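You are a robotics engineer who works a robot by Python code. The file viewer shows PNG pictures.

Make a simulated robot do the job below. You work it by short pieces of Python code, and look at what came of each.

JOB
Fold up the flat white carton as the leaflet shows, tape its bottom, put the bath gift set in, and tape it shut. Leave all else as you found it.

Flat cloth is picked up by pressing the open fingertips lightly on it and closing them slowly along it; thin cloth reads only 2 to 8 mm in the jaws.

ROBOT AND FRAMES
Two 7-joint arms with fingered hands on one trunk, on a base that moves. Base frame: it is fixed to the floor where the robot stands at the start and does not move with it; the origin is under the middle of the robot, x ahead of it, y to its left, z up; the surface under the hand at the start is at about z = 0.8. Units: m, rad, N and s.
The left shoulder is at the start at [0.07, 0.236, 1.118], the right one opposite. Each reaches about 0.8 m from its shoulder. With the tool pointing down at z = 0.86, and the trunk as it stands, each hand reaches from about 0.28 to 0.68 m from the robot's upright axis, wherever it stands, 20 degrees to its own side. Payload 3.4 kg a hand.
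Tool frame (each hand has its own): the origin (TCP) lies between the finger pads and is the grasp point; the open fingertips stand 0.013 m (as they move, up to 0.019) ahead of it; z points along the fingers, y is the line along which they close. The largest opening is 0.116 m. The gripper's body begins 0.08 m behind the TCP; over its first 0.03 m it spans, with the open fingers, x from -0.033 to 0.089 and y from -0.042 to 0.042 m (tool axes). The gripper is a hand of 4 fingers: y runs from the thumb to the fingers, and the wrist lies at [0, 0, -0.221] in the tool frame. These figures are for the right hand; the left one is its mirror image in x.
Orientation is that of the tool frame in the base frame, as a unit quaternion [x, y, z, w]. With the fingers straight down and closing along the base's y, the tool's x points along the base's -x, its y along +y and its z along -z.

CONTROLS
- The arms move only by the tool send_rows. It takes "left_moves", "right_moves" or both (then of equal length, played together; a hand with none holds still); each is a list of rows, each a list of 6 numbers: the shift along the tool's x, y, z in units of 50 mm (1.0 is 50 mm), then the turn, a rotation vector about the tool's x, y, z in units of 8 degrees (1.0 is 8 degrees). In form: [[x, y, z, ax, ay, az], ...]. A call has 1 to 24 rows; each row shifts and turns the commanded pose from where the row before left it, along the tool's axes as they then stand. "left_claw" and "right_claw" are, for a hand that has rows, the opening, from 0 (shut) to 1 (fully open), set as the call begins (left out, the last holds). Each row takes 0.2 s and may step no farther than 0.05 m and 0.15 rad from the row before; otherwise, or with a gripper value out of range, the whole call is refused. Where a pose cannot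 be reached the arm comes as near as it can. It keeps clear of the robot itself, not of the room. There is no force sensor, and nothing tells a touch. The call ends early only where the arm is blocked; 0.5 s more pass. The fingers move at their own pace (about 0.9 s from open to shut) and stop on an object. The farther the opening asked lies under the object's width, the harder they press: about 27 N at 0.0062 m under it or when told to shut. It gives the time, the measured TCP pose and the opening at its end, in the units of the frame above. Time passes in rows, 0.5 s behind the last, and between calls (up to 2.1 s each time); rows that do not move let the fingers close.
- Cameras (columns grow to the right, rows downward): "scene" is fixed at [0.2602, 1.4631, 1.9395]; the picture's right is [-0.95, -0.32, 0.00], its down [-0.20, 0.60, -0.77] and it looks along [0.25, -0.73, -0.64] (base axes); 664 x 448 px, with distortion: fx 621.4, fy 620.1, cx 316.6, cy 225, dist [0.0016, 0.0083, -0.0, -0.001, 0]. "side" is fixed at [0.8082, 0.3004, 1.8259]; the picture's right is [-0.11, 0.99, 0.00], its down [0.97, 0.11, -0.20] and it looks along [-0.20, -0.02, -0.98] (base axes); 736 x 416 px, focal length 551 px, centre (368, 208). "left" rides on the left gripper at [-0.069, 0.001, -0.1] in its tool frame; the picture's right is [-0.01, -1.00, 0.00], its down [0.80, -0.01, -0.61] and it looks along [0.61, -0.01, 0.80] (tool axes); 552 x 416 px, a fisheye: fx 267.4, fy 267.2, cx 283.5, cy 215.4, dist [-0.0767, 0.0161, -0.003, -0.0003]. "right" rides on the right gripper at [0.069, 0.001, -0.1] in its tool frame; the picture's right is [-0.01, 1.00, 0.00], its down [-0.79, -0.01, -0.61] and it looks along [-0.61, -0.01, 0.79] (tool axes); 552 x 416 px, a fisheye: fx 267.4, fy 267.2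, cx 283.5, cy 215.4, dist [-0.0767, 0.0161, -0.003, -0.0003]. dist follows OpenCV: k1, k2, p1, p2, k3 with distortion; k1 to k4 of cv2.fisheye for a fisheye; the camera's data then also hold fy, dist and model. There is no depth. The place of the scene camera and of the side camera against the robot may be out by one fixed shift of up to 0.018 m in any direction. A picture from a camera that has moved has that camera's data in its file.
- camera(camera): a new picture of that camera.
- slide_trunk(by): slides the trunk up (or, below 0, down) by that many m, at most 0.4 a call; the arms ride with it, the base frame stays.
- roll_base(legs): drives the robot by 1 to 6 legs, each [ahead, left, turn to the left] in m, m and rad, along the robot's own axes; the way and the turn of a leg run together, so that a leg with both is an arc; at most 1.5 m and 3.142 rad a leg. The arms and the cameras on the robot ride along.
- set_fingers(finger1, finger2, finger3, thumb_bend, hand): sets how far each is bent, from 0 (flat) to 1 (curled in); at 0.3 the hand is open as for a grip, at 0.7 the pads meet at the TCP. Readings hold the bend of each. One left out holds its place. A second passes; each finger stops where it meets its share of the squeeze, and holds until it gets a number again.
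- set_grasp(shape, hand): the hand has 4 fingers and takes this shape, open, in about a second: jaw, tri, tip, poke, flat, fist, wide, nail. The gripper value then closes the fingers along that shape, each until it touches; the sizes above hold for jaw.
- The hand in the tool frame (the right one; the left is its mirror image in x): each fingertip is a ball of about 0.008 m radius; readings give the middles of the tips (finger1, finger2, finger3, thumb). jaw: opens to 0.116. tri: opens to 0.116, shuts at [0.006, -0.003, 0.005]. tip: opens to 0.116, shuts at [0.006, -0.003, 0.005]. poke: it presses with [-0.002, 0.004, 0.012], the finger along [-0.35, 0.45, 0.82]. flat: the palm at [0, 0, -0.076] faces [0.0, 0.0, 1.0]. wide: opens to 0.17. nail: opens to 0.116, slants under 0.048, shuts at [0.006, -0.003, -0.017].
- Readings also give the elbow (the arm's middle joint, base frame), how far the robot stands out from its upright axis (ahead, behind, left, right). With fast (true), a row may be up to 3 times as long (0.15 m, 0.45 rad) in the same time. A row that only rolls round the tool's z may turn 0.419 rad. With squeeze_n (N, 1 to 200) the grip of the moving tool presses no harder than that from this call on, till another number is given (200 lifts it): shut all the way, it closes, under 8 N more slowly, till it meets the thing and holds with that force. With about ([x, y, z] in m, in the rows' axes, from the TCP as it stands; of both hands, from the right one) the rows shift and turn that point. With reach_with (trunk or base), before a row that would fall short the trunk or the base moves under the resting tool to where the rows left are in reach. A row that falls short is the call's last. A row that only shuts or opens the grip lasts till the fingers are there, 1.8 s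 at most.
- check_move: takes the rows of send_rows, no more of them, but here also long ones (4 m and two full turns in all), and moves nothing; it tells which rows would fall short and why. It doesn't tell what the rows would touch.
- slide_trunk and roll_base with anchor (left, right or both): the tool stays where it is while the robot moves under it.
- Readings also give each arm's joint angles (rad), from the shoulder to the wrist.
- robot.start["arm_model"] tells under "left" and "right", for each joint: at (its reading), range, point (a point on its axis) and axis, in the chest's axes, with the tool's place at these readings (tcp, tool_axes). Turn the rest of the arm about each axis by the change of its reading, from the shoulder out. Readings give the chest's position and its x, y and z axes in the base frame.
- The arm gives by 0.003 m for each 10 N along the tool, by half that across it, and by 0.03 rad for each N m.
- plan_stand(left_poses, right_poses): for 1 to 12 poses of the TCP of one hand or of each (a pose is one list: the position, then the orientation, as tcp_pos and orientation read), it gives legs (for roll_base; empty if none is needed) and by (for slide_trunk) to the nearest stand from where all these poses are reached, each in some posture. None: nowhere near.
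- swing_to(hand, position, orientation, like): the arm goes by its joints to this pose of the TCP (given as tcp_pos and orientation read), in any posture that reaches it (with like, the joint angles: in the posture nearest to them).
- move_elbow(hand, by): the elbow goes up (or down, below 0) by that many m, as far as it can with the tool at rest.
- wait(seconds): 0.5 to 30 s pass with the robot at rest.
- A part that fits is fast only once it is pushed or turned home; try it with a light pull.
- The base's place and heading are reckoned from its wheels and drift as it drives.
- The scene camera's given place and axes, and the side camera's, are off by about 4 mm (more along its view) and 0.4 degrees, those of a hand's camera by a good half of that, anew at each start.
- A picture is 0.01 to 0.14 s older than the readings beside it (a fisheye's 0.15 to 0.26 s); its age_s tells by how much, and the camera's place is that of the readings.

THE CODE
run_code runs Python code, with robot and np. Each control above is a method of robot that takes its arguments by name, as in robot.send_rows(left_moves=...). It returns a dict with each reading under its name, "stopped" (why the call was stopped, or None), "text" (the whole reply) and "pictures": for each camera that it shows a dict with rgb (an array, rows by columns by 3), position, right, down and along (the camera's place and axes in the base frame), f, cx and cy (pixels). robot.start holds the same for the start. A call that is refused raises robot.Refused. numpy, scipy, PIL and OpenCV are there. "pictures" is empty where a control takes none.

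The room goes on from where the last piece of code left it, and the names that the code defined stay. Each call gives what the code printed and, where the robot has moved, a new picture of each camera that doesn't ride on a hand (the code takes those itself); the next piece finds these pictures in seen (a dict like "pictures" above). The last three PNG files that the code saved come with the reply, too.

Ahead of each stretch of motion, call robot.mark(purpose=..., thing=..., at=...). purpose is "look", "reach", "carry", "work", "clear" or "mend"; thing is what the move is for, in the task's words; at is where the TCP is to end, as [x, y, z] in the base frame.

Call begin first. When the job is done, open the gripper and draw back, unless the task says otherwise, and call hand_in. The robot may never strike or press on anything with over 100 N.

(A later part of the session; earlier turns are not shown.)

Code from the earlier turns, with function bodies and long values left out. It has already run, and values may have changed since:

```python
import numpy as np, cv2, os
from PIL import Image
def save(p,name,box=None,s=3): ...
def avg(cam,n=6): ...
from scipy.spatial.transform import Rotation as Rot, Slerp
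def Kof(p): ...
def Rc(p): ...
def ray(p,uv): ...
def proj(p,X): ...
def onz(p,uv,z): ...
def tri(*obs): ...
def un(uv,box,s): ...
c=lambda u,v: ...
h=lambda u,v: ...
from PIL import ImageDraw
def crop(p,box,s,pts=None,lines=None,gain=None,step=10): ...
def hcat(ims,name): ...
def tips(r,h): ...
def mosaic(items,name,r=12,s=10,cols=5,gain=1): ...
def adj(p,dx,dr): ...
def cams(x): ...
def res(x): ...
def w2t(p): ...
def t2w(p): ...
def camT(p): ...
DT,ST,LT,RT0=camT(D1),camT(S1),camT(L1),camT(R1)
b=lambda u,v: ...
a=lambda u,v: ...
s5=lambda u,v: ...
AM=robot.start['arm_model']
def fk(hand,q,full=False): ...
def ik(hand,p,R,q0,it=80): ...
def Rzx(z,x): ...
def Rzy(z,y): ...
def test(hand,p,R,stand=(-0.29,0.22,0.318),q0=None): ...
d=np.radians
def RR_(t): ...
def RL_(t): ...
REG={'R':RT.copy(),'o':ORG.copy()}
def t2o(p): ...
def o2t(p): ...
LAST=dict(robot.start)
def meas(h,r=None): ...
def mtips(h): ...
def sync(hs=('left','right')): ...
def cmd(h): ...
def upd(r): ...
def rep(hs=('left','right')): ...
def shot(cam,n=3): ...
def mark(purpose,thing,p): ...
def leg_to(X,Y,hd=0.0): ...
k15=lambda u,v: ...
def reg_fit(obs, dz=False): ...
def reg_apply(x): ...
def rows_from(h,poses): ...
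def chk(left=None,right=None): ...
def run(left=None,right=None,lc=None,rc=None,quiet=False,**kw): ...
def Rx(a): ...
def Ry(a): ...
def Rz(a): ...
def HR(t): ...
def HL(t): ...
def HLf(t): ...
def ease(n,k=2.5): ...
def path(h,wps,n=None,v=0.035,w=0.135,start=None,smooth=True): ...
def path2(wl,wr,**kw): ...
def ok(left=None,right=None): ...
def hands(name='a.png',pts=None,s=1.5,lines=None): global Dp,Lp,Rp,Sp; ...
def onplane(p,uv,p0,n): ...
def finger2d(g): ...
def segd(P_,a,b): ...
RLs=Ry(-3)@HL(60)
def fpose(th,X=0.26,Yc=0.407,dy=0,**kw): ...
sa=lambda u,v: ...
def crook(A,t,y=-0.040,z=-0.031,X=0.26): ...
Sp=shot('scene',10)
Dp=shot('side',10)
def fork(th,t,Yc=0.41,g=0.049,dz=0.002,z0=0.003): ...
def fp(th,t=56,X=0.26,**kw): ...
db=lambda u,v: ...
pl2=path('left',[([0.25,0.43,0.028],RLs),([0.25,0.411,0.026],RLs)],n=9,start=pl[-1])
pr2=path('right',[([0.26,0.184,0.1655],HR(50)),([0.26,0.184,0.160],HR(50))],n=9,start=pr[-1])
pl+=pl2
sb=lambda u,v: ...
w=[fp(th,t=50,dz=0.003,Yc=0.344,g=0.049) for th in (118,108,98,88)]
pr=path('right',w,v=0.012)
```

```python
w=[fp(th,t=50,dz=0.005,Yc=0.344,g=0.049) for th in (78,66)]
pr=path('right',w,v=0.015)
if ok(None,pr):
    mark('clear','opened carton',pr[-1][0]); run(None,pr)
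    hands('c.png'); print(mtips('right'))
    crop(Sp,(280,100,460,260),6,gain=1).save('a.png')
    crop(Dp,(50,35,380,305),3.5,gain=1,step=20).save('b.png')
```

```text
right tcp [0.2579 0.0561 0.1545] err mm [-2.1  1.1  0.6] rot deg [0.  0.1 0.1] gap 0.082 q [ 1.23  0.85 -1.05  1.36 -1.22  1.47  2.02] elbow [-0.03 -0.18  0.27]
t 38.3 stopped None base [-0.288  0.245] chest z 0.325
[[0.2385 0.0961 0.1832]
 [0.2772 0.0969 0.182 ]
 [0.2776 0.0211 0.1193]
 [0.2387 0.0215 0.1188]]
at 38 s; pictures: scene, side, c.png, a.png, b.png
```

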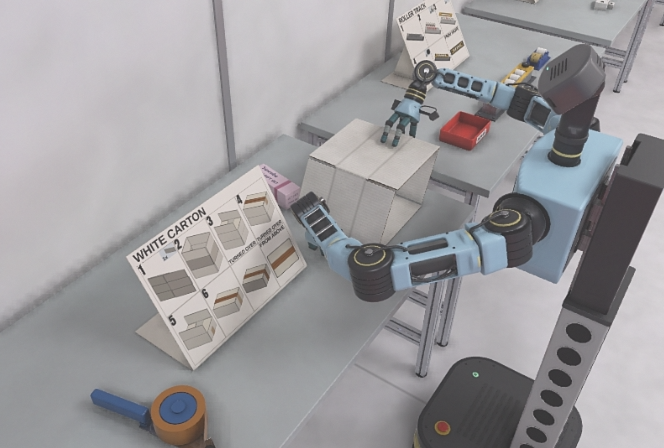

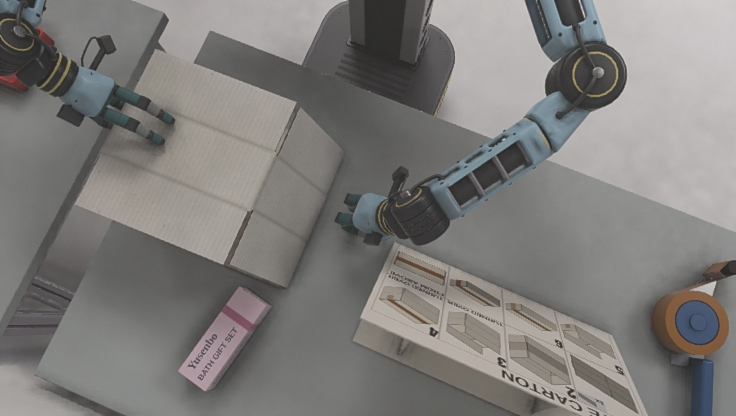

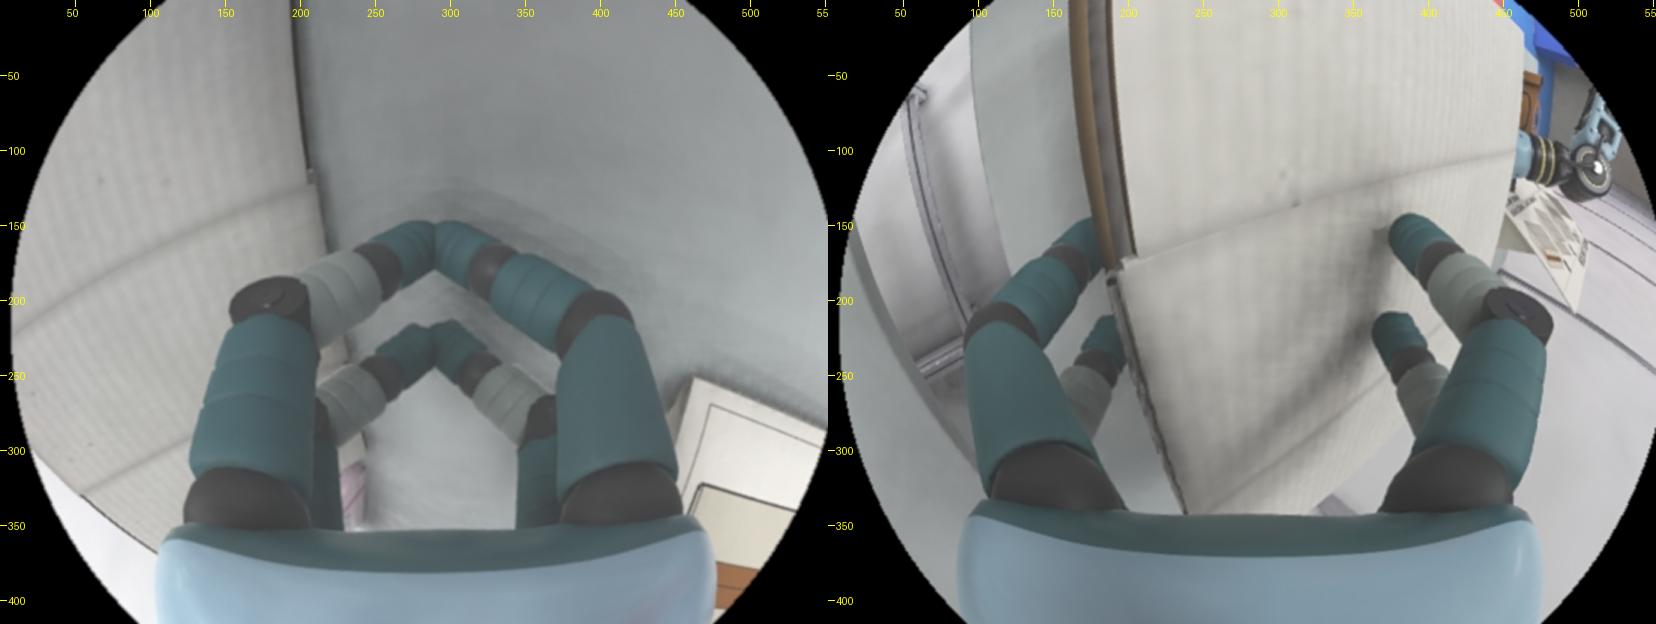

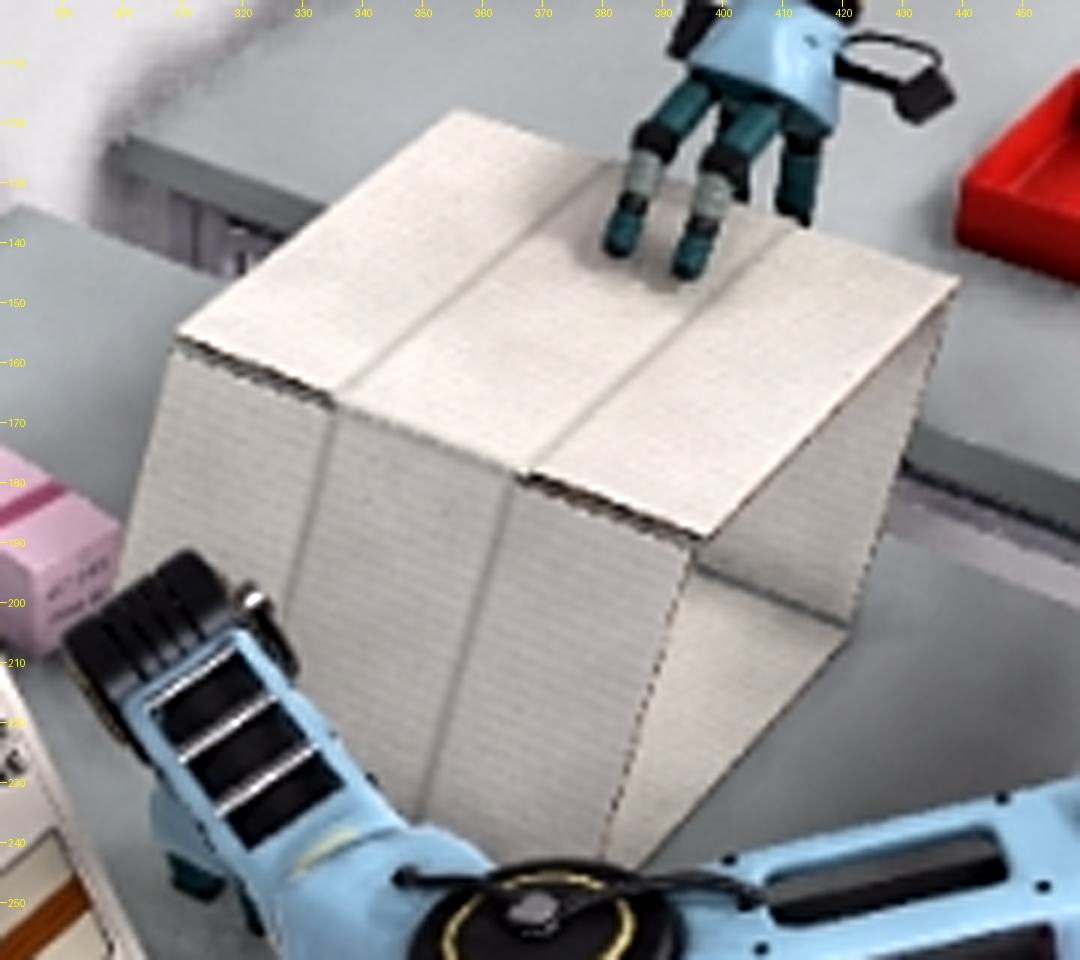

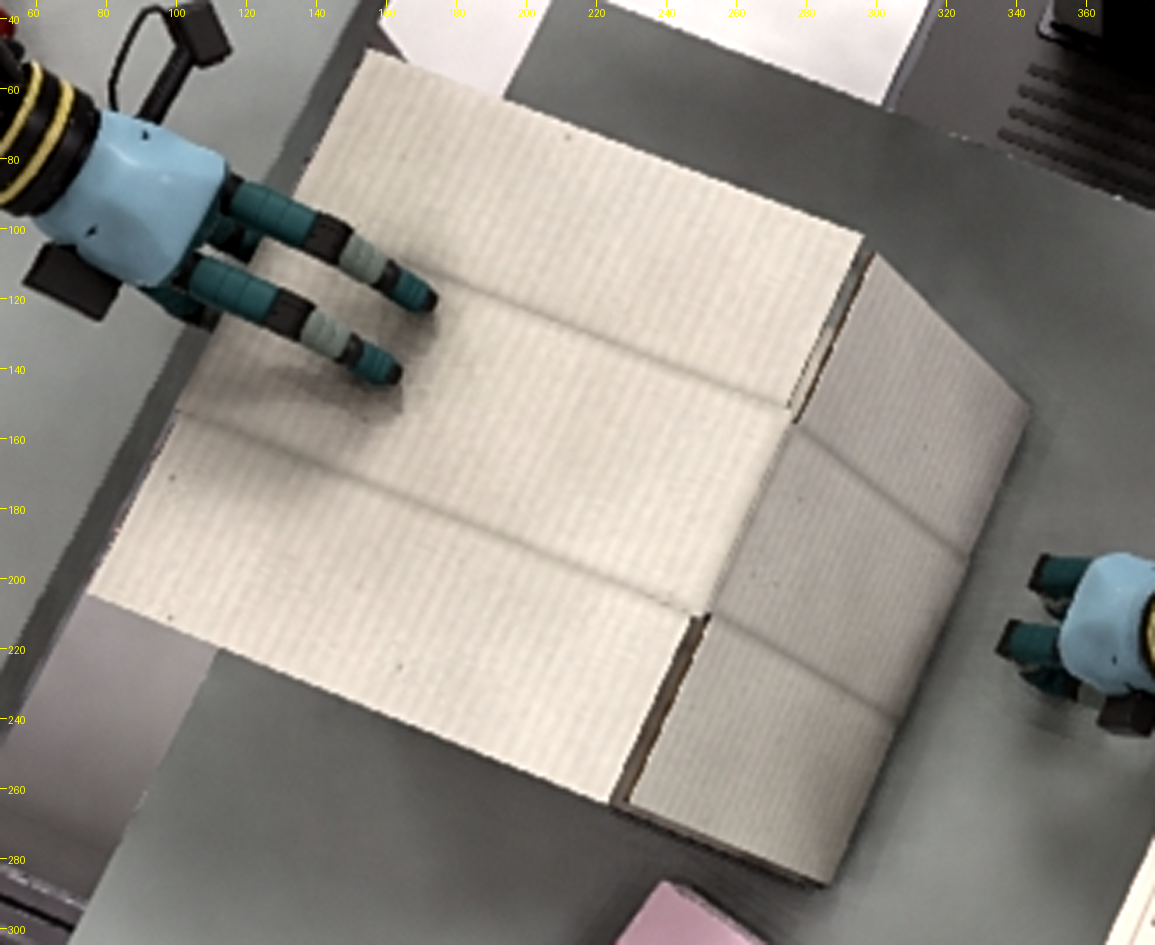

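```python
g6=lambda u,v:un((u,v),(620,230),6); s6=lambda u,v:un((u,v),(70,350),6)
for z in (0.052,0.056):
    print(z,'roll centre',onz(DT,(696.7,322.5),z),'roll edges',onz(DT,(665,320),z),onz(DT,(728.7,325),z),onz(ST,(177.3,407.8),z))
    print(' roller',onz(DT,(734.5,266.3),z),onz(DT,(728,266.3),z),onz(DT,(734.5,259.8),z),onz(DT,(734.5,273),z))
    print(' blade top tip',onz(DT,(719.5,270.5),z),'blade top root',onz(DT,(724.5,276.5),z),onz(ST,(210.2,437),z),onz(ST,(204.5,440),z))
print('blade low',onz(DT,(702,273.5),0.004),onz(DT,(697,283),0.004),'plate',onz(DT,(716.5,280.5),0.003),onz(DT,(712.5,296),0.003),onz(DT,g6(305,805),0.003),onz(DT,g6(305,740),0.003))
print('handle near corners',tri((DT,g6(497,785)),(ST,s6(466,352))),tri((DT,g6(560,790)),(ST,s6(436,395))))
for z in (0.04,0.044): print('handle',z,onz(ST,s6(158,235),z),onz(ST,s6(124,275),z),onz(DT,g6(497,1110),z),onz(DT,g6(553,1110),z))
print(onz(ST,s6(143,322),0.012))
# bird's-eye view of dispenser
def bird(p,z,X0,X1,Y0,Y1,res=0.0004):
    Xs=np.arange(X1,X0,-res);Ys=np.arange(Y1,Y0,-res); G=np.stack(np.meshgrid(Xs,Ys,indexing='ij'),-1).reshape(-1,2)
    uv=proj(p,np.c_[G,np.full(len(G),z)]).reshape(len(Xs),len(Ys),2).astype(np.float32)
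    a=cv2.remap(np.asarray(p['rgb'],np.float32),uv[...,0],uv[...,1],cv2.INTER_CUBIC); lo,hi=np.percentile(a[a>1],[0.5,99.7]); a=(a-lo)/(hi-lo)*255
    im=Image.fromarray(np.clip(a,0,255).astype(np.uint8)); dr=ImageDraw.Draw(im); stp=0.02 if X1-X0<0.35 else 0.05
    for X in np.arange(np.ceil(X0/stp)*stp,X1,stp): y=(X1-X)/res; dr.line([0,y,8,y],fill=(255,255,0)); dr.text((10,y-5),'%.2f'%X,fill=(255,255,0))
    for Y in np.arange(np.ceil(Y0/stp)*stp,Y1,stp): x=(Y1-Y)/res; dr.line([x,0,x,8],fill=(255,255,0)); dr.text((x-10,10),'%.2f'%Y,fill=(255,255,0))
    return im
hcat([bird(DT,0.054,0.05,0.39,0.92,1.12),bird(ST,0.054,0.05,0.39,0.92,1.12)],'a.png')
```

```text
0.052 roll centre [0.1972 1.0301 0.052 ] roll edges [0.2137 0.9787 0.052 ] [0.1805 1.082  0.052 ] [0.1967 1.0296 0.052 ]
 roller [0.0788 1.0653 0.052 ] [0.0831 1.0548 0.052 ] [0.0677 1.0624 0.052 ] [0.0902 1.0683 0.052 ]
 blade top tip [0.0959 1.043  0.052 ] blade top root [0.1027 1.0538 0.052 ] [0.0984 1.0403 0.052 ] [0.103  1.0513 0.052 ]
0.056 roll centre [0.198  1.0279 0.056 ] roll edges [0.2145 0.9767 0.056 ] [0.1814 1.0796 0.056 ] [0.1943 1.0312 0.056 ]
 roller [0.0802 1.063  0.056 ] [0.0845 1.0525 0.056 ] [0.0691 1.0601 0.056 ] [0.0915 1.066  0.056 ]
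 blade top tip [0.0972 1.0408 0.056 ] blade top root [0.104  1.0515 0.056 ] [0.0964 1.0419 0.056 ] [0.101  1.0528 0.056 ]
blade low [0.0979 1.0415 0.004 ] [0.1181 1.0377 0.004 ] plate [0.0999 1.07   0.003 ] [0.1299 1.0706 0.003 ] [0.2737 1.0329 0.003 ] [0.2557 1.0277 0.003 ]
handle near corners (array([0.2523, 1.0613, 0.0418]), array([0.0007, 0.0007])) (array([0.2473, 1.0785, 0.0422]), array([0.0001, 0.0001]))
handle 0.04 [0.3751 1.0885 0.04  ] [0.3716 1.106  0.04  ] [0.3378 1.0864 0.04  ] [0.3319 1.1009 0.04  ]
handle 0.044 [0.3721 1.0899 0.044 ] [0.3686 1.1073 0.044 ] [0.3381 1.084  0.044 ] [0.3322 1.0985 0.044 ]
[0.3716 1.1056 0.012 ]
at 38 s; pictures: a.png
```

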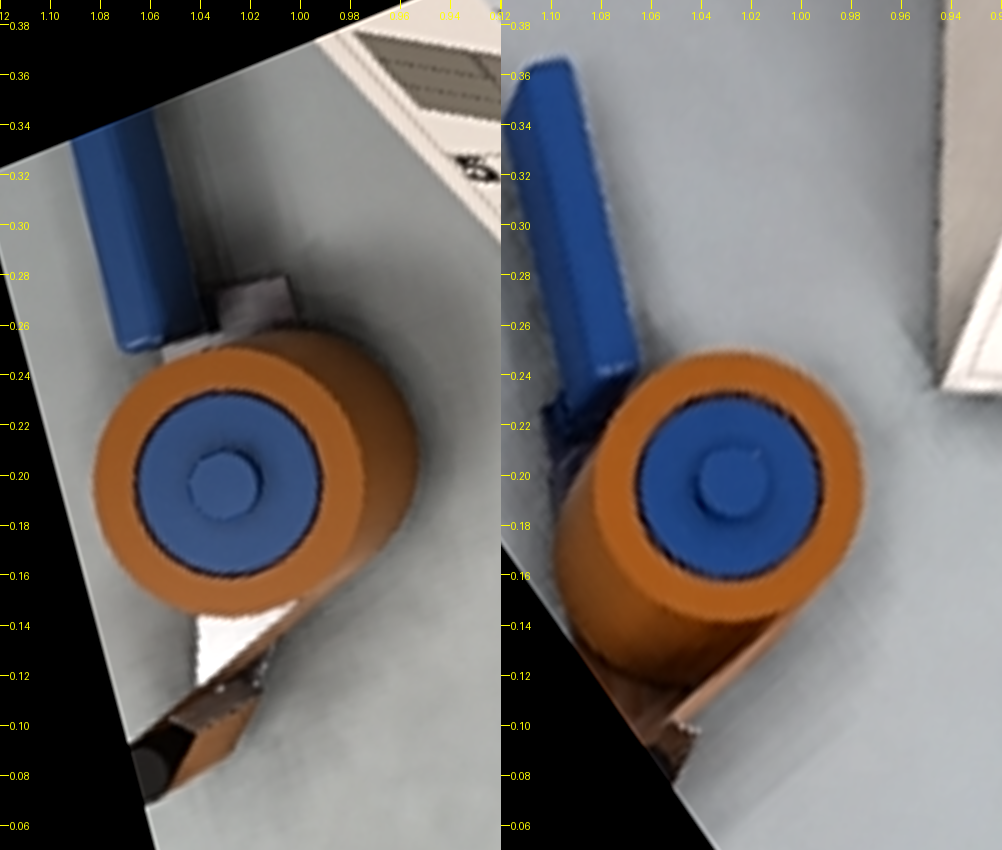

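```python
def arm_solutions(hand,p,R,nsw=24):
    # all elbow swivels, analytic-ish by IK seeds
    m=AM[hand]; rg=np.array(m['range']); sols=[]
    rng=np.random.default_rng(0)
    for k in range(nsw):
        q0=rg[:,0]+(rg[:,1]-rg[:,0])*rng.random(7); q0[:4]=np.array([1.3,0.8,-1.3,1.4])+rng.normal(size=4)*0.4
        q,e,el=ik(hand,p,R,np.clip(q0,rg[:,0],rg[:,1]),it=40)
        if e<1e-3: sols.append((q,el))
    return sols
def gun_pose(c,sig,s,zr,alpha,ag=0.19,bg=0.032):
    u=np.array([np.cos(d(sig)),np.sin(d(sig)),0]); Z=np.array([0,0,1.]); a_=np.cos(d(alpha))*u+np.sin(d(alpha))*Z; b_=-np.sin(d(alpha))*u+np.cos(d(alpha))*Z
    rol=np.array([c[0],c[1],0])+s*u+zr*Z
    zt=np.cross(u,Z)
    return rol+ag*a_+bg*b_,Rzx(zt,a_),rol,a_,b_
def seg_seg(a,b,c_,e):
    s=np.linspace(0,1,25)[:,None]; A=a+(b-a)*s; B=c_+(e-c_)*s; return np.linalg.norm(A[:,None]-B[None],axis=2).min()
def evalcfg(c,sig,zc,top=0.193,verbose=False):
    seq=[(-0.143,top-0.05,100),(-0.143,top,100),(-0.1,top+0.012,90),(0,top+0.012,85),(0.07,top+0.012,65),(0.13,top+0.012,42),(0.143,top-0.05,42),(0.143,top-0.05,60)]
    q=np.array([1.0,0.8,-1.2,1.8,-1.2,0.8,0.5]); out=[]; rg=np.array(AM['left']['range'])
    u=np.array([np.cos(d(sig)),np.sin(d(sig)),0]); zt=np.cross(u,[0,0,1.])
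    pr_=np.array([c[0],c[1],top+0.012])+0.03*u; Rr=Rzx(-zt*0.707+[0,0,-0.707],-u)
    qr,er,elr=ik('right',pr_-[0,0,zc],Rr,[1.3,0.7,-1.1,1.4,-1.3,1.4,2.2]); elr=elr+[0,0,zc]; wr=pr_-0.221*Rr[:,2]
    worst=0;clr=1;wx=9;mg=9
    for s,zr,al in seq:
        p,R,rol,a_,b_=gun_pose(c,sig,s,zr,al); q,e,el=ik('left',p-[0,0,zc],R,q); worst=max(worst,e); w=p-0.221*R[:,2]
        clr=min(clr,seg_seg(rol+0.107*a_+0.11*b_,rol+0.29*a_+0.03*b_,wr,elr)-0.08); wx=min(wx,w[0]); mg=min(mg,np.minimum(q-rg[:,0],rg[:,1]-q).min())
        if verbose: print(s,al,np.round(q,2),'w',np.round(w,2),'el',np.round(el,2),round(e,4))
    return worst,mg,wx,er,qr,clr
for sig in (20,35,50,65):
    for c_ in ((0.48,-0.05),(0.55,-0.05),(0.55,0.05),(0.6,0.0),(0.55,-0.15)):
        w_,mg,wx,er,qr,clr=evalcfg(c_,sig,0.42); print(sig,c_,'left err %.3f margin %.2f wrist x %.2f | right err %.3f q4 %.2f q6 %.2f clear %.3f'%(w_,mg,wx,er,qr[3],qr[5],clr))
```

```text
20 (0.48, -0.05) left err 0.053 margin 0.00 wrist x 0.21 | right err 0.000 q4 1.25 q6 1.33 clear 0.076
20 (0.55, -0.05) left err 0.077 margin 0.11 wrist x 0.28 | right err 0.000 q4 0.56 q6 1.53 clear 0.051
20 (0.55, 0.05) left err 0.085 margin 0.00 wrist x 0.28 | right err 0.008 q4 0.36 q6 1.48 clear 0.036
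20 (0.6, 0.0) left err 0.142 margin 0.00 wrist x 0.33 | right err 0.043 q4 0.03 q6 1.61 clear 0.037
20 (0.55, -0.15) left err 0.105 margin 0.16 wrist x 0.28 | right err 0.000 q4 0.56 q6 1.64 clear -0.001
35 (0.48, -0.05) left err 0.075 margin 0.00 wrist x 0.18 | right err 0.000 q4 0.98 q6 1.53 clear 0.048
35 (0.55, -0.05) left err 0.814 margin 0.00 wrist x 0.25 | right err 0.024 q4 0.33 q6 1.76 clear -0.078
35 (0.55, 0.05) left err 0.851 margin 0.00 wrist x 0.25 | right err 0.042 q4 0.03 q6 1.70 clear -0.003
35 (0.6, 0.0) left err 0.071 margin 0.00 wrist x 0.30 | right err 0.075 q4 0.03 q6 1.75 clear -0.033
35 (0.55, -0.15) left err 0.116 margin 0.00 wrist x 0.25 | right err 0.021 q4 0.33 q6 1.87 clear -0.064
50 (0.48, -0.05) left err 0.179 margin 0.00 wrist x 0.18 | right err 0.000 q4 0.63 q6 1.76 clear -0.061
50 (0.55, -0.05) left err 0.218 margin 0.00 wrist x 0.25 | right err 0.050 q4 0.33 q6 1.90 clear -0.055
50 (0.55, 0.05) left err 0.101 margin 0.00 wrist x 0.25 | right err 0.071 q4 0.03 q6 1.83 clear -0.071
50 (0.6, 0.0) left err 0.121 margin 0.00 wrist x 0.30 | right err 0.101 q4 0.03 q6 1.88 clear -0.066
50 (0.55, -0.15) left err 0.144 margin 0.00 wrist x 0.25 | right err 0.041 q4 0.33 q6 1.98 clear -0.061
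65 (0.48, -0.05) left err 0.147 margin 0.00 wrist x 0.19 | right err 0.012 q4 0.40 q6 1.96 clear -0.064
65 (0.55, -0.05) left err 0.137 margin 0.00 wrist x 0.26 | right err 0.068 q4 0.33 q6 1.98 clear -0.067
65 (0.55, 0.05) left err 0.172 margin 0.00 wrist x 0.26 | right err 0.095 q4 0.33 q6 1.91 clear -0.044
65 (0.6, 0.0) left err 0.151 margin 0.00 wrist x 0.31 | right err 0.121 q4 0.44 q6 1.92 clear -0.054
65 (0.55, -0.15) left err 0.171 margin 0.00 wrist x 0.26 | right err 0.062 q4 0.33 q6 1.99 clear -0.065
at 38 s; pictures: none, as the robot has not moved
```

```python
def rod(w,t):
    K=np.array([[0,-w[2],w[1]],[w[2],0,-w[0]],[-w[1],w[0],0]]); return np.eye(3)+np.sin(t)*K+(1-np.cos(t))*K@K
def cr(a,b): return np.array([a[1]*b[2]-a[2]*b[1],a[2]*b[0]-a[0]*b[2],a[0]*b[1]-a[1]*b[0]])
def sp1(w,u,v):
    u=u-w*(w@u);v=v-w*(w@v); return np.arctan2(w@cr(u,v),u@v)
def dec3(w1,w2,w3,R):
    v=R@w3; c=w1@w2; al=(c*(w2@w3)-w1@v)/(c*c-1); be=(c*(w1@v)-w2@w3)/(c*c-1); x=cr(w1,w2); g2=(1-al*al-be*be-2*al*be*c)/(x@x)
    out=[]
    for g in (np.sqrt(max(g2,0)),-np.sqrt(max(g2,0))):
        z=al*w1+be*w2+g*x; t2=sp1(w2,w3,z); t1=sp1(w1,z,v); M=(rod(w1,t1)@rod(w2,t2)).T@R; e=cr(w3,w2); out.append((t1,t2,sp1(w3,e,M@e)))
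    return out
GEO={}
for h_ in ('left','right'):
    m=AM[h_]; ax=np.array(m['axis']);ax/=np.linalg.norm(ax,axis=1)[:,None]; pt=np.array(m['point'])
    def inter(ii):
        A=sum(np.eye(3)-np.outer(ax[i],ax[i]) for i in ii); b=sum((np.eye(3)-np.outer(ax[i],ax[i]))@pt[i] for i in ii); return np.linalg.solve(A,b)
    Rt=Rot.from_matrix(np.array(m['tool_axes']).T).as_matrix(); W_=inter([4,5,6])
    GEO[h_]=dict(ax=ax,S=inter([0,1,2]),W=W_,E=pt[3],Rt=Rt,wt=Rt.T@(W_-np.array(m['tcp'])),at=np.array(m['at']),rg=np.array(m['range']))
    g=GEO[h_]; q4=np.linspace(g['rg'][3,0],g['rg'][3,1],300); g['q4']=q4; g['dist']=np.array([np.linalg.norm(g['E']+rod(ax[3],t-g['at'][3])@(W_-g['E'])-g['S']) for t in q4]); print(h_,g['S'],g['wt'],g['dist'].min(),g['dist'].max())
def aik(h_,p,R,sw=np.radians(np.arange(-30,131,10))):
    # p in chest frame; swivel 0 = elbow down, 90 = elbow out
    g=GEO[h_]; ax=g['ax']; Wt=p+R@g['wt']; D_=np.linalg.norm(Wt-g['S']); k=g['dist'].argmax()
    if D_>g['dist'].max() or D_<g['dist'].min(): return []
    q4=np.interp(-D_,-g['dist'][k:],g['q4'][k:]); R4=rod(ax[3],q4-g['at'][3]); a=g['E']+R4@(g['W']-g['E'])-g['S']; a/=np.linalg.norm(a); e=g['E']-g['S']; ep=e-a*(a@e); ep/=np.linalg.norm(ep)
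    b=(Wt-g['S'])/D_; dn=np.array([0,0,-1.]); dn=dn-b*(b@dn); dn/=np.linalg.norm(dn); sg=1 if h_=='left' else -1; out=[]
    for s in sw:
        f=rod(b,sg*s)@dn; R123=np.c_[b,f,cr(b,f)]@np.c_[a,ep,cr(a,ep)].T; R567=(R123@R4).T@R@g['Rt'].T
        for A in dec3(ax[0],ax[1],ax[2],R123):
            for B in dec3(ax[4],ax[5],ax[6],R567):
                q=g['at']+np.r_[A,q4-g['at'][3],B]; mid=g['rg'].mean(1); q=(q-mid+np.pi)%(2*np.pi)-np.pi+mid
                mg=np.minimum(q-g['rg'][:,0],g['rg'][:,1]-q).min()
                if mg>0: out.append((np.degrees(s),q,mg,g['S']+R123@e))
    return out
def best(h_,p,R,stand,hd=0,pos6=True):
    M=Rz(hd); ss=aik(h_,M.T@(np.array(p)-stand),M.T@R)
    if pos6: ss=[s for s in ss if s[1][5]>-0.3]
    return max(ss,key=lambda s:s[2]) if ss else None
def evalcfg(c,sig,zc,top=0.193,verbose=False,rt=45,ryaw=0):
    seq=[(-0.143,top-0.05,100),(-0.1,top+0.012,90),(0,top+0.012,85),(0.13,top+0.012,42),(0.143,top-0.05,42)]
    u=np.array([np.cos(d(sig)),np.sin(d(sig)),0]); zt=np.cross(u,[0,0,1.]); st=np.array([0,0,zc])
    pr_=np.array([c[0],c[1],top+0.012])+0.0*u; Rr=Rz(ryaw)@Rzx(-zt*np.cos(d(rt))+[0,0,-np.sin(d(rt))],-u); wr=pr_-0.221*Rr[:,2]
    br=best('right',pr_,Rr,st); mg=9;wx=9;clr=1
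    for s,zr,al in seq:
        p,R,rol,a_,b_=gun_pose(c,sig,s,zr,al); bl=best('left',p,R,st); w=p-0.221*R[:,2]
        mg=min(mg,bl[2] if bl else -1); wx=min(wx,w[0])
        if br: clr=min(clr,seg_seg(rol+0.107*a_+0.11*b_,rol+0.29*a_+0.03*b_,wr,br[3]+st)-0.08)
        if verbose: print(s,al,bl and (bl[0],np.round(bl[1],2)),np.round(w,2))
    return mg,wx,br[2] if br else -1,clr
for zc in (0.33,0.43):
  for sig in (15,30,45,60):
    print(zc,sig,' | '.join('%s L%.2f wx%.2f R%.2f c%.2f'%((c_,)+evalcfg(c_,sig,zc,ryaw=-sig/2)) for c_ in ((0.46,0.0),(0.5,0.0),(0.5,-0.1),(0.55,0.0))))
```

```text
left [0.0665 0.2356 0.0004] [ 0.     -0.     -0.2214] 0.23462225779059614 0.5797961973601599
right [ 0.0665 -0.2366  0.0002] [ 0.      0.     -0.2214] 0.2345441578062085 0.5798537390698296
0.33 15 (0.46, 0.0) L-1.00 wx0.20 R0.79 c0.08 | (0.5, 0.0) L-1.00 wx0.24 R0.81 c0.08 | (0.5, -0.1) L-1.00 wx0.24 R0.78 c0.08 | (0.55, 0.0) L-1.00 wx0.29 R0.81 c0.08
0.33 30 (0.46, 0.0) L-1.00 wx0.17 R0.86 c0.07 | (0.5, 0.0) L-1.00 wx0.21 R0.81 c0.07 | (0.5, -0.1) L-1.00 wx0.21 R0.73 c0.07 | (0.55, 0.0) L-1.00 wx0.26 R0.72 c0.07
0.33 45 (0.46, 0.0) L-1.00 wx0.16 R0.81 c0.06 | (0.5, 0.0) L0.00 wx0.20 R0.73 c0.04 | (0.5, -0.1) L0.04 wx0.20 R0.61 c0.01 | (0.55, 0.0) L-1.00 wx0.25 R0.59 c-0.00
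0.33 60 (0.46, 0.0) L0.04 wx0.16 R0.70 c0.00 | (0.5, 0.0) L-1.00 wx0.20 R0.63 c-0.03 | (0.5, -0.1) L0.02 wx0.20 R0.53 c-0.06 | (0.55, 0.0) L-1.00 wx0.25 R0.40 c-0.07
0.43 15 (0.46, 0.0) L-1.00 wx0.20 R0.82 c0.08 | (0.5, 0.0) L-1.00 wx0.24 R0.93 c0.08 | (0.5, -0.1) L-1.00 wx0.24 R0.90 c0.08 | (0.55, 0.0) L-1.00 wx0.29 R0.85 c0.08
0.43 30 (0.46, 0.0) L-1.00 wx0.17 R0.93 c0.07 | (0.5, 0.0) L-1.00 wx0.21 R0.91 c0.07 | (0.5, -0.1) L0.05 wx0.21 R0.78 c0.07 | (0.55, 0.0) L-1.00 wx0.26 R0.76 c0.07
0.43 45 (0.46, 0.0) L-1.00 wx0.16 R0.87 c0.06 | (0.5, 0.0) L-1.00 wx0.20 R0.78 c0.04 | (0.5, -0.1) L-1.00 wx0.20 R0.73 c0.01 | (0.55, 0.0) L-1.00 wx0.25 R0.64 c-0.00
0.43 60 (0.46, 0.0) L-1.00 wx0.16 R0.77 c0.01 | (0.5, 0.0) L-1.00 wx0.20 R0.70 c-0.02 | (0.5, -0.1) L0.07 wx0.20 R0.60 c-0.05 | (0.55, 0.0) L-1.00 wx0.25 R0.43 c-0.07
at 38 s; pictures: none, as the robot has not moved
```

```python
def scan(c,sig,zc,top=0.193,flip=False):
    seq=[(-0.143,top-0.05,100),(-0.1,top+0.012,90),(0,top+0.012,85),(0.13,top+0.012,42),(0.143,top-0.05,42)]
    print('--',c,sig,zc,flip)
    for s,zr,al in seq:
        p,R,rol,a_,b_=gun_pose(c,sig,s,zr,al)
        if flip: R=R@Rz(180)
        ss=aik('left',p-[0,0,zc],R); w=p-0.221*R[:,2]
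        print(s,al,'w',np.round(w,2),'D %.2f'%np.linalg.norm(w-[0.0665,0.2356,zc]),[ (int(round(x[0])),list(np.round(x[1][4:],1).astype(float))) for x in ss[::max(1,len(ss)//4)]].__repr__().replace('np.float64',''))
scan((0.5,-0.05),30,0.4); scan((0.5,-0.05),30,0.4,flip=True); scan((0.5,-0.05),45,0.4);scan((0.5,-0.05),45,0.4,flip=True)
```

```text
-- (0.5, -0.05) 30 0.4 False
-0.143 100 w [0.21 0.04 0.32] D 0.26 [(-30, [(0.3), (-0.9), (-2.4)]), (20, [(-0.0), (-0.8), (-1.4)]), (70, [(2.8), (0.9), (2.8)]), (110, [(-0.4), (-1.1), (0.3)])]
-0.1 90 w [0.28 0.08 0.4 ] D 0.26 [(-10, [(0.4), (-1.2), (-1.9)]), (20, [(0.4), (-1.0), (-1.5)]), (50, [(0.3), (-0.8), (-0.9)]), (100, [(-0.1), (-0.7), (0.3)])]
0 85 w [0.38 0.13 0.4 ] D 0.33 [(-10, [(0.8), (-1.3), (-2.0)]), (30, [(0.9), (-0.8), (-1.6)]), (70, [(0.7), (-0.4), (-0.8)]), (110, [(2.5), (0.4), (-2.1)]), (130, [(2.2), (0.6), (-1.7)])]
0.13 42 w [0.61 0.27 0.36] D 0.54 [(-30, [(1.0), (-1.3), (-2.0)]), (10, [(1.6), (-1.1), (-1.9)]), (50, [(2.3), (-0.8), (-2.0)]), (100, [(-2.8), (-0.7), (-2.5)])]
0.143 42 w [0.62 0.27 0.29] D 0.56 [(-30, [(1.0), (-1.3), (-2.2)]), (10, [(1.7), (-1.1), (-2.1)]), (50, [(2.4), (-0.9), (-2.3)]), (100, [(-2.8), (-0.8), (-2.6)])]
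-- (0.5, -0.05) 30 0.4 True
-0.143 100 w [0.21 0.04 0.32] D 0.26 [(-30, [(0.3), (-0.9), (0.7)]), (20, [(-0.0), (-0.8), (1.7)]), (70, [(2.8), (0.9), (-0.4)]), (110, [(-0.4), (-1.1), (-2.8)])]
-0.1 90 w [0.28 0.08 0.4 ] D 0.26 [(-10, [(0.4), (-1.2), (1.2)]), (10, [(-2.7), (1.0), (-1.6)]), (40, [(0.4), (-0.9), (2.0)]), (70, [(0.2), (-0.7), (2.7)]), (120, [(2.8), (0.8), (0.7)])]
0 85 w [0.38 0.13 0.4 ] D 0.33 [(-10, [(0.8), (-1.3), (1.1)]), (30, [(0.9), (-0.8), (1.6)]), (70, [(0.7), (-0.4), (2.3)]), (110, [(-0.7), (-0.4), (-2.1)])]
0.13 42 w [0.61 0.27 0.36] D 0.54 [(-30, [(1.0), (-1.3), (1.1)]), (10, [(1.6), (-1.1), (1.2)]), (50, [(2.3), (-0.8), (1.1)]), (100, [(-2.8), (-0.7), (0.6)])]
0.143 42 w [0.62 0.27 0.29] D 0.56 [(-30, [(1.0), (-1.3), (0.9)]), (10, [(1.7), (-1.1), (1.0)]), (50, [(2.4), (-0.9), (0.9)]), (100, [(-2.8), (-0.8), (0.5)])]
-- (0.5, -0.05) 45 0.4 False
-0.143 100 w [ 0.2  -0.04  0.32] D 0.31 [(-30, [(-0.3), (-0.7), (-2.0)]), (0, [(2.7), (0.8), (1.7)]), (40, [(-0.5), (-1.1), (-0.8)]), (70, [(2.8), (1.3), (2.8)]), (130, [(0.0), (-1.4), (0.6)])]
-0.1 90 w [0.25 0.01 0.4 ] D 0.29 [(-10, [(-0.1), (-1.0), (-1.7)]), (20, [(-0.1), (-1.1), (-1.2)]), (50, [(-0.1), (-1.1), (-0.7)]), (80, [(-0.0), (-1.1), (-0.2)]), (110, [(0.0), (-1.2), (0.3)])]
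0 85 w [0.33 0.1  0.4 ] D 0.30 [(-10, [(0.3), (-1.1), (-1.8)]), (10, [(-2.8), (1.0), (1.6)]), (40, [(0.3), (-0.9), (-1.0)]), (80, [(0.1), (-0.7), (-0.1)]), (120, [(-0.2), (-0.8), (0.7)])]
0.13 42 w [0.52 0.28 0.36] D 0.46 [(-30, [(0.8), (-1.3), (-1.8)]), (10, [(1.2), (-0.9), (-1.5)]), (50, [(1.7), (-0.5), (-1.4)]), (90, [(-2.8), (-0.2), (-2.7)]), (130, [(1.6), (0.6), (-0.3)])]
0.143 42 w [0.53 0.29 0.29] D 0.48 [(-30, [(0.9), (-1.3), (-1.9)]), (10, [(1.4), (-0.9), (-1.7)]), (50, [(2.0), (-0.5), (-1.8)]), (90, [(0.5), (0.3), (0.2)])]
-- (0.5, -0.05) 45 0.4 True
-0.143 100 w [ 0.2  -0.04  0.32] D 0.31 [(-30, [(-0.3), (-0.7), (1.1)]), (0, [(-0.5), (-0.8), (1.7)]), (30, [(-0.5), (-1.0), (2.2)]), (60, [(-0.4), (-1.2), (2.7)]), (110, [(-0.1), (-1.4), (-2.9)])]
-0.1 90 w [0.25 0.01 0.4 ] D 0.29 [(-10, [(-0.1), (-1.0), (1.5)]), (20, [(-0.1), (-1.1), (2.0)]), (50, [(-0.1), (-1.1), (2.5)]), (80, [(-0.0), (-1.1), (3.0)]), (120, [(0.0), (-1.1), (-2.6)])]
0 85 w [0.33 0.1  0.4 ] D 0.30 [(-10, [(0.3), (-1.1), (1.3)]), (10, [(-2.8), (1.0), (-1.5)]), (40, [(0.3), (-0.9), (2.2)]), (100, [(-0.1), (-0.7), (-2.8)])]
0.13 42 w [0.52 0.28 0.36] D 0.46 [(-30, [(0.8), (-1.3), (1.4)]), (10, [(1.2), (-0.9), (1.6)]), (50, [(1.7), (-0.5), (1.7)]), (90, [(-2.8), (-0.2), (0.4)]), (130, [(1.6), (0.6), (2.9)])]
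0.143 42 w [0.53 0.29 0.29] D 0.48 [(-30, [(0.9), (-1.3), (1.2)]), (10, [(1.4), (-0.9), (1.4)]), (50, [(2.0), (-0.5), (1.3)]), (90, [(0.5), (0.3), (-3.0)])]
at 38 s; pictures: none, as the robot has not moved
```

```python
def standnow():
    x,y,th=LAST['robot x, y, heading']; c_=o2t(LAST['chest position']); ps=np.arctan2(REG['R'][1,0],REG['R'][0,0]); return c_,np.degrees(th-ps)
def show(h_,poses,sws=(20,40,60,80),stand=None,hd=None):
    if stand is None: stand,hd=standnow()
    M=Rz(hd)
    for p,R in poses:
        ss=aik(h_,M.T@(np.array(p)-stand),M.T@R,np.radians(sws))
        print(np.round(p,3),' '.join('%d:(%.1f|%.1f %.1f %.1f)'%(round(s[0]),s[1][3],*s[1][4:]) for s in ss))
def swivel(h_):
    st,hd=standnow(); M=Rz(hd); p,R=meas(h_); g=GEO[h_]; W_=M.T@(p+R@g['wt']-st)-g['S']; b=W_/np.linalg.norm(W_); e=M.T@(o2t(LAST[h_+'_elbow'])-st)-g['S']
    return np.degrees(sp1(b,np.array([0,0,-1.]),e))*(1 if h_=='left' else -1)
print(swivel('left'),swivel('right'),standnow())
def HLy(yaw,t): return Rz(yaw+90)@HL(t)   # left hand pointing at yaw (0 = +X), pitched t down, jaw upright
hx,hy=0.2235,0.3455
def flap_pose(phi,yaw,t,r=0.068,z=0.075,off=0.0105):
    e=np.array([-np.cos(d(phi)),-np.sin(d(phi)),0]); n=np.array([-np.sin(d(phi)),np.cos(d(phi)),0]); R=HLy(yaw,t)
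    tipsl=np.array([[sx*0.019,sy*0.005,0.004] for sx in (-1,1) for sy in (-1,1)])@R.T
    k=(tipsl@n).argmin(); c_=np.array([hx,hy,z])+r*e+off*n-tipsl[k]; c_[2]=z; return c_,R
W1=[flap_pose(*a) for a in ((-12,-75,30),(0,-70,28),(30,-55,24),(60,-42,20),(90,-30,18),(120,-20,18),(150,-10,18))]
show('left',[cmd('left')]+W1)
```

```text
89.02386079951776 70.28800930573463 (array([-0.2876,  0.2418,  0.3249]), np.float64(-0.28105181712093763))
[0.25  0.411 0.026] 20:(1.4|0.9 -1.8 -1.3) 20:(1.4|-2.2 1.8 1.9) 40:(1.4|1.2 -1.6 -1.2) 40:(1.4|-2.0 1.6 2.0) 60:(1.4|1.5 -1.4 -1.1) 60:(1.4|-1.7 1.4 2.0) 80:(1.4|1.7 -1.2 -1.1) 80:(1.4|-1.4 1.2 2.0)
[0.176 0.381 0.075] 20:(1.9|1.3 -1.6 -1.0) 20:(1.9|-1.8 1.6 2.1) 40:(1.9|1.6 -1.3 -1.0) 40:(1.9|-1.6 1.3 2.2) 60:(1.9|1.8 -1.0 -1.0) 60:(1.9|-1.4 1.0 2.1) 80:(1.9|2.1 -0.8 -1.1) 80:(1.9|-1.1 0.8 2.0)
[0.171 0.368 0.075] 20:(2.0|1.3 -1.4 -1.0) 20:(2.0|-1.8 1.4 2.2) 40:(2.0|1.5 -1.2 -0.9) 40:(2.0|-1.6 1.2 2.2) 60:(2.0|1.7 -0.9 -0.9) 60:(2.0|-1.4 0.9 2.2) 80:(2.0|2.0 -0.6 -1.0) 80:(2.0|-1.1 0.6 2.1)
[0.172 0.336 0.075] 20:(2.2|1.1 -1.1 -0.7) 20:(2.2|-2.1 1.1 2.4) 40:(2.2|1.2 -0.8 -0.6) 40:(2.2|-2.0 0.8 2.6) 60:(2.2|1.2 -0.6 -0.4) 60:(2.2|-1.9 0.6 2.7) 80:(2.2|1.2 -0.3 -0.2) 80:(2.2|-1.9 0.3 3.0)
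[0.164 0.281 0.075] 20:(2.3|0.5 -0.7 -0.2) 20:(2.3|-2.6 0.7 2.9) 40:(2.3|0.4 -0.6 0.2) 40:(2.3|-2.8 0.6 -2.9) 60:(2.3|0.1 -0.5 0.8) 80:(2.3|-0.3 -0.6 1.3)
[0.199 0.264 0.075] 20:(2.2|-0.0 -0.7 0.3) 40:(2.2|-0.2 -0.7 0.8) 60:(2.2|-0.3 -0.8 1.2) 60:(2.2|2.9 0.8 -2.0) 80:(2.2|-0.4 -0.9 1.6) 80:(2.2|2.8 0.9 -1.6)
[0.237 0.265 0.075] 20:(2.1|-0.3 -0.8 0.6) 20:(2.1|2.8 0.8 -2.5) 40:(2.1|-0.3 -0.9 1.0) 40:(2.1|2.8 0.9 -2.2) 60:(2.1|-0.3 -1.0 1.3) 60:(2.1|2.8 1.0 -1.8) 80:(2.1|-0.3 -1.1 1.6) 80:(2.1|2.9 1.1 -1.5)
[0.269 0.285 0.075] 20:(2.0|-0.5 -0.9 0.8) 20:(2.0|2.7 0.9 -2.4) 40:(2.0|-0.4 -1.0 1.1) 40:(2.0|2.7 1.0 -2.1) 60:(2.0|-0.3 -1.1 1.4) 60:(2.0|2.8 1.1 -1.8) 80:(2.0|-0.2 -1.2 1.7)
at 38 s; pictures: none, as the robot has not moved
```

```python
wr=[fp(th,t=50,dz=dz,Yc=0.344,g=0.049) for th,dz in ((74,0.003),(82,0.001),(91,-0.003))]
wl=[([0.22,0.41,0.06],HLy(-82,45)),flap_pose(-14,-75,28)]
pl,pr=path2(wl,wr,v=0.012,w=0.07)
if ok(pl,pr):
    mark('reach','short flap of the carton',pl[-1][0]); run(pl,pr)
    hands('c.png'); print(mtips('right'))
    crop(Sp,(280,100,460,260),6,gain=1).save('a.png')
    crop(Dp,(90,45,420,315),3.5,gain=1,step=20).save('b.png')
```

```text
left tcp [0.1769 0.3843 0.0746] err mm [ 0.   1.6 -0.4] rot deg [ 0.2  0.  -0.2] gap 0.0001 q [ 0.93  1.24 -1.3   1.89 -0.78  0.65  1.81] elbow [-0.12  0.73  0.26]
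right tcp [0.258  0.1085 0.1629] err mm [-2.  -1.   1.6] rot deg [-0.2  0.   0. ] gap 0.082 q [ 1.26  0.76 -1.07  1.4  -1.26  1.42  2.14] elbow [-0.01 -0.16  0.27]
t 41.2 stopped None base [-0.288  0.245] chest z 0.325
[[0.2386 0.1486 0.1914]
 [0.2773 0.1495 0.1903]
 [0.2777 0.0734 0.1279]
 [0.2388 0.0738 0.1274]]
at 41 s; pictures: scene, side, c.png, a.png, b.png
```

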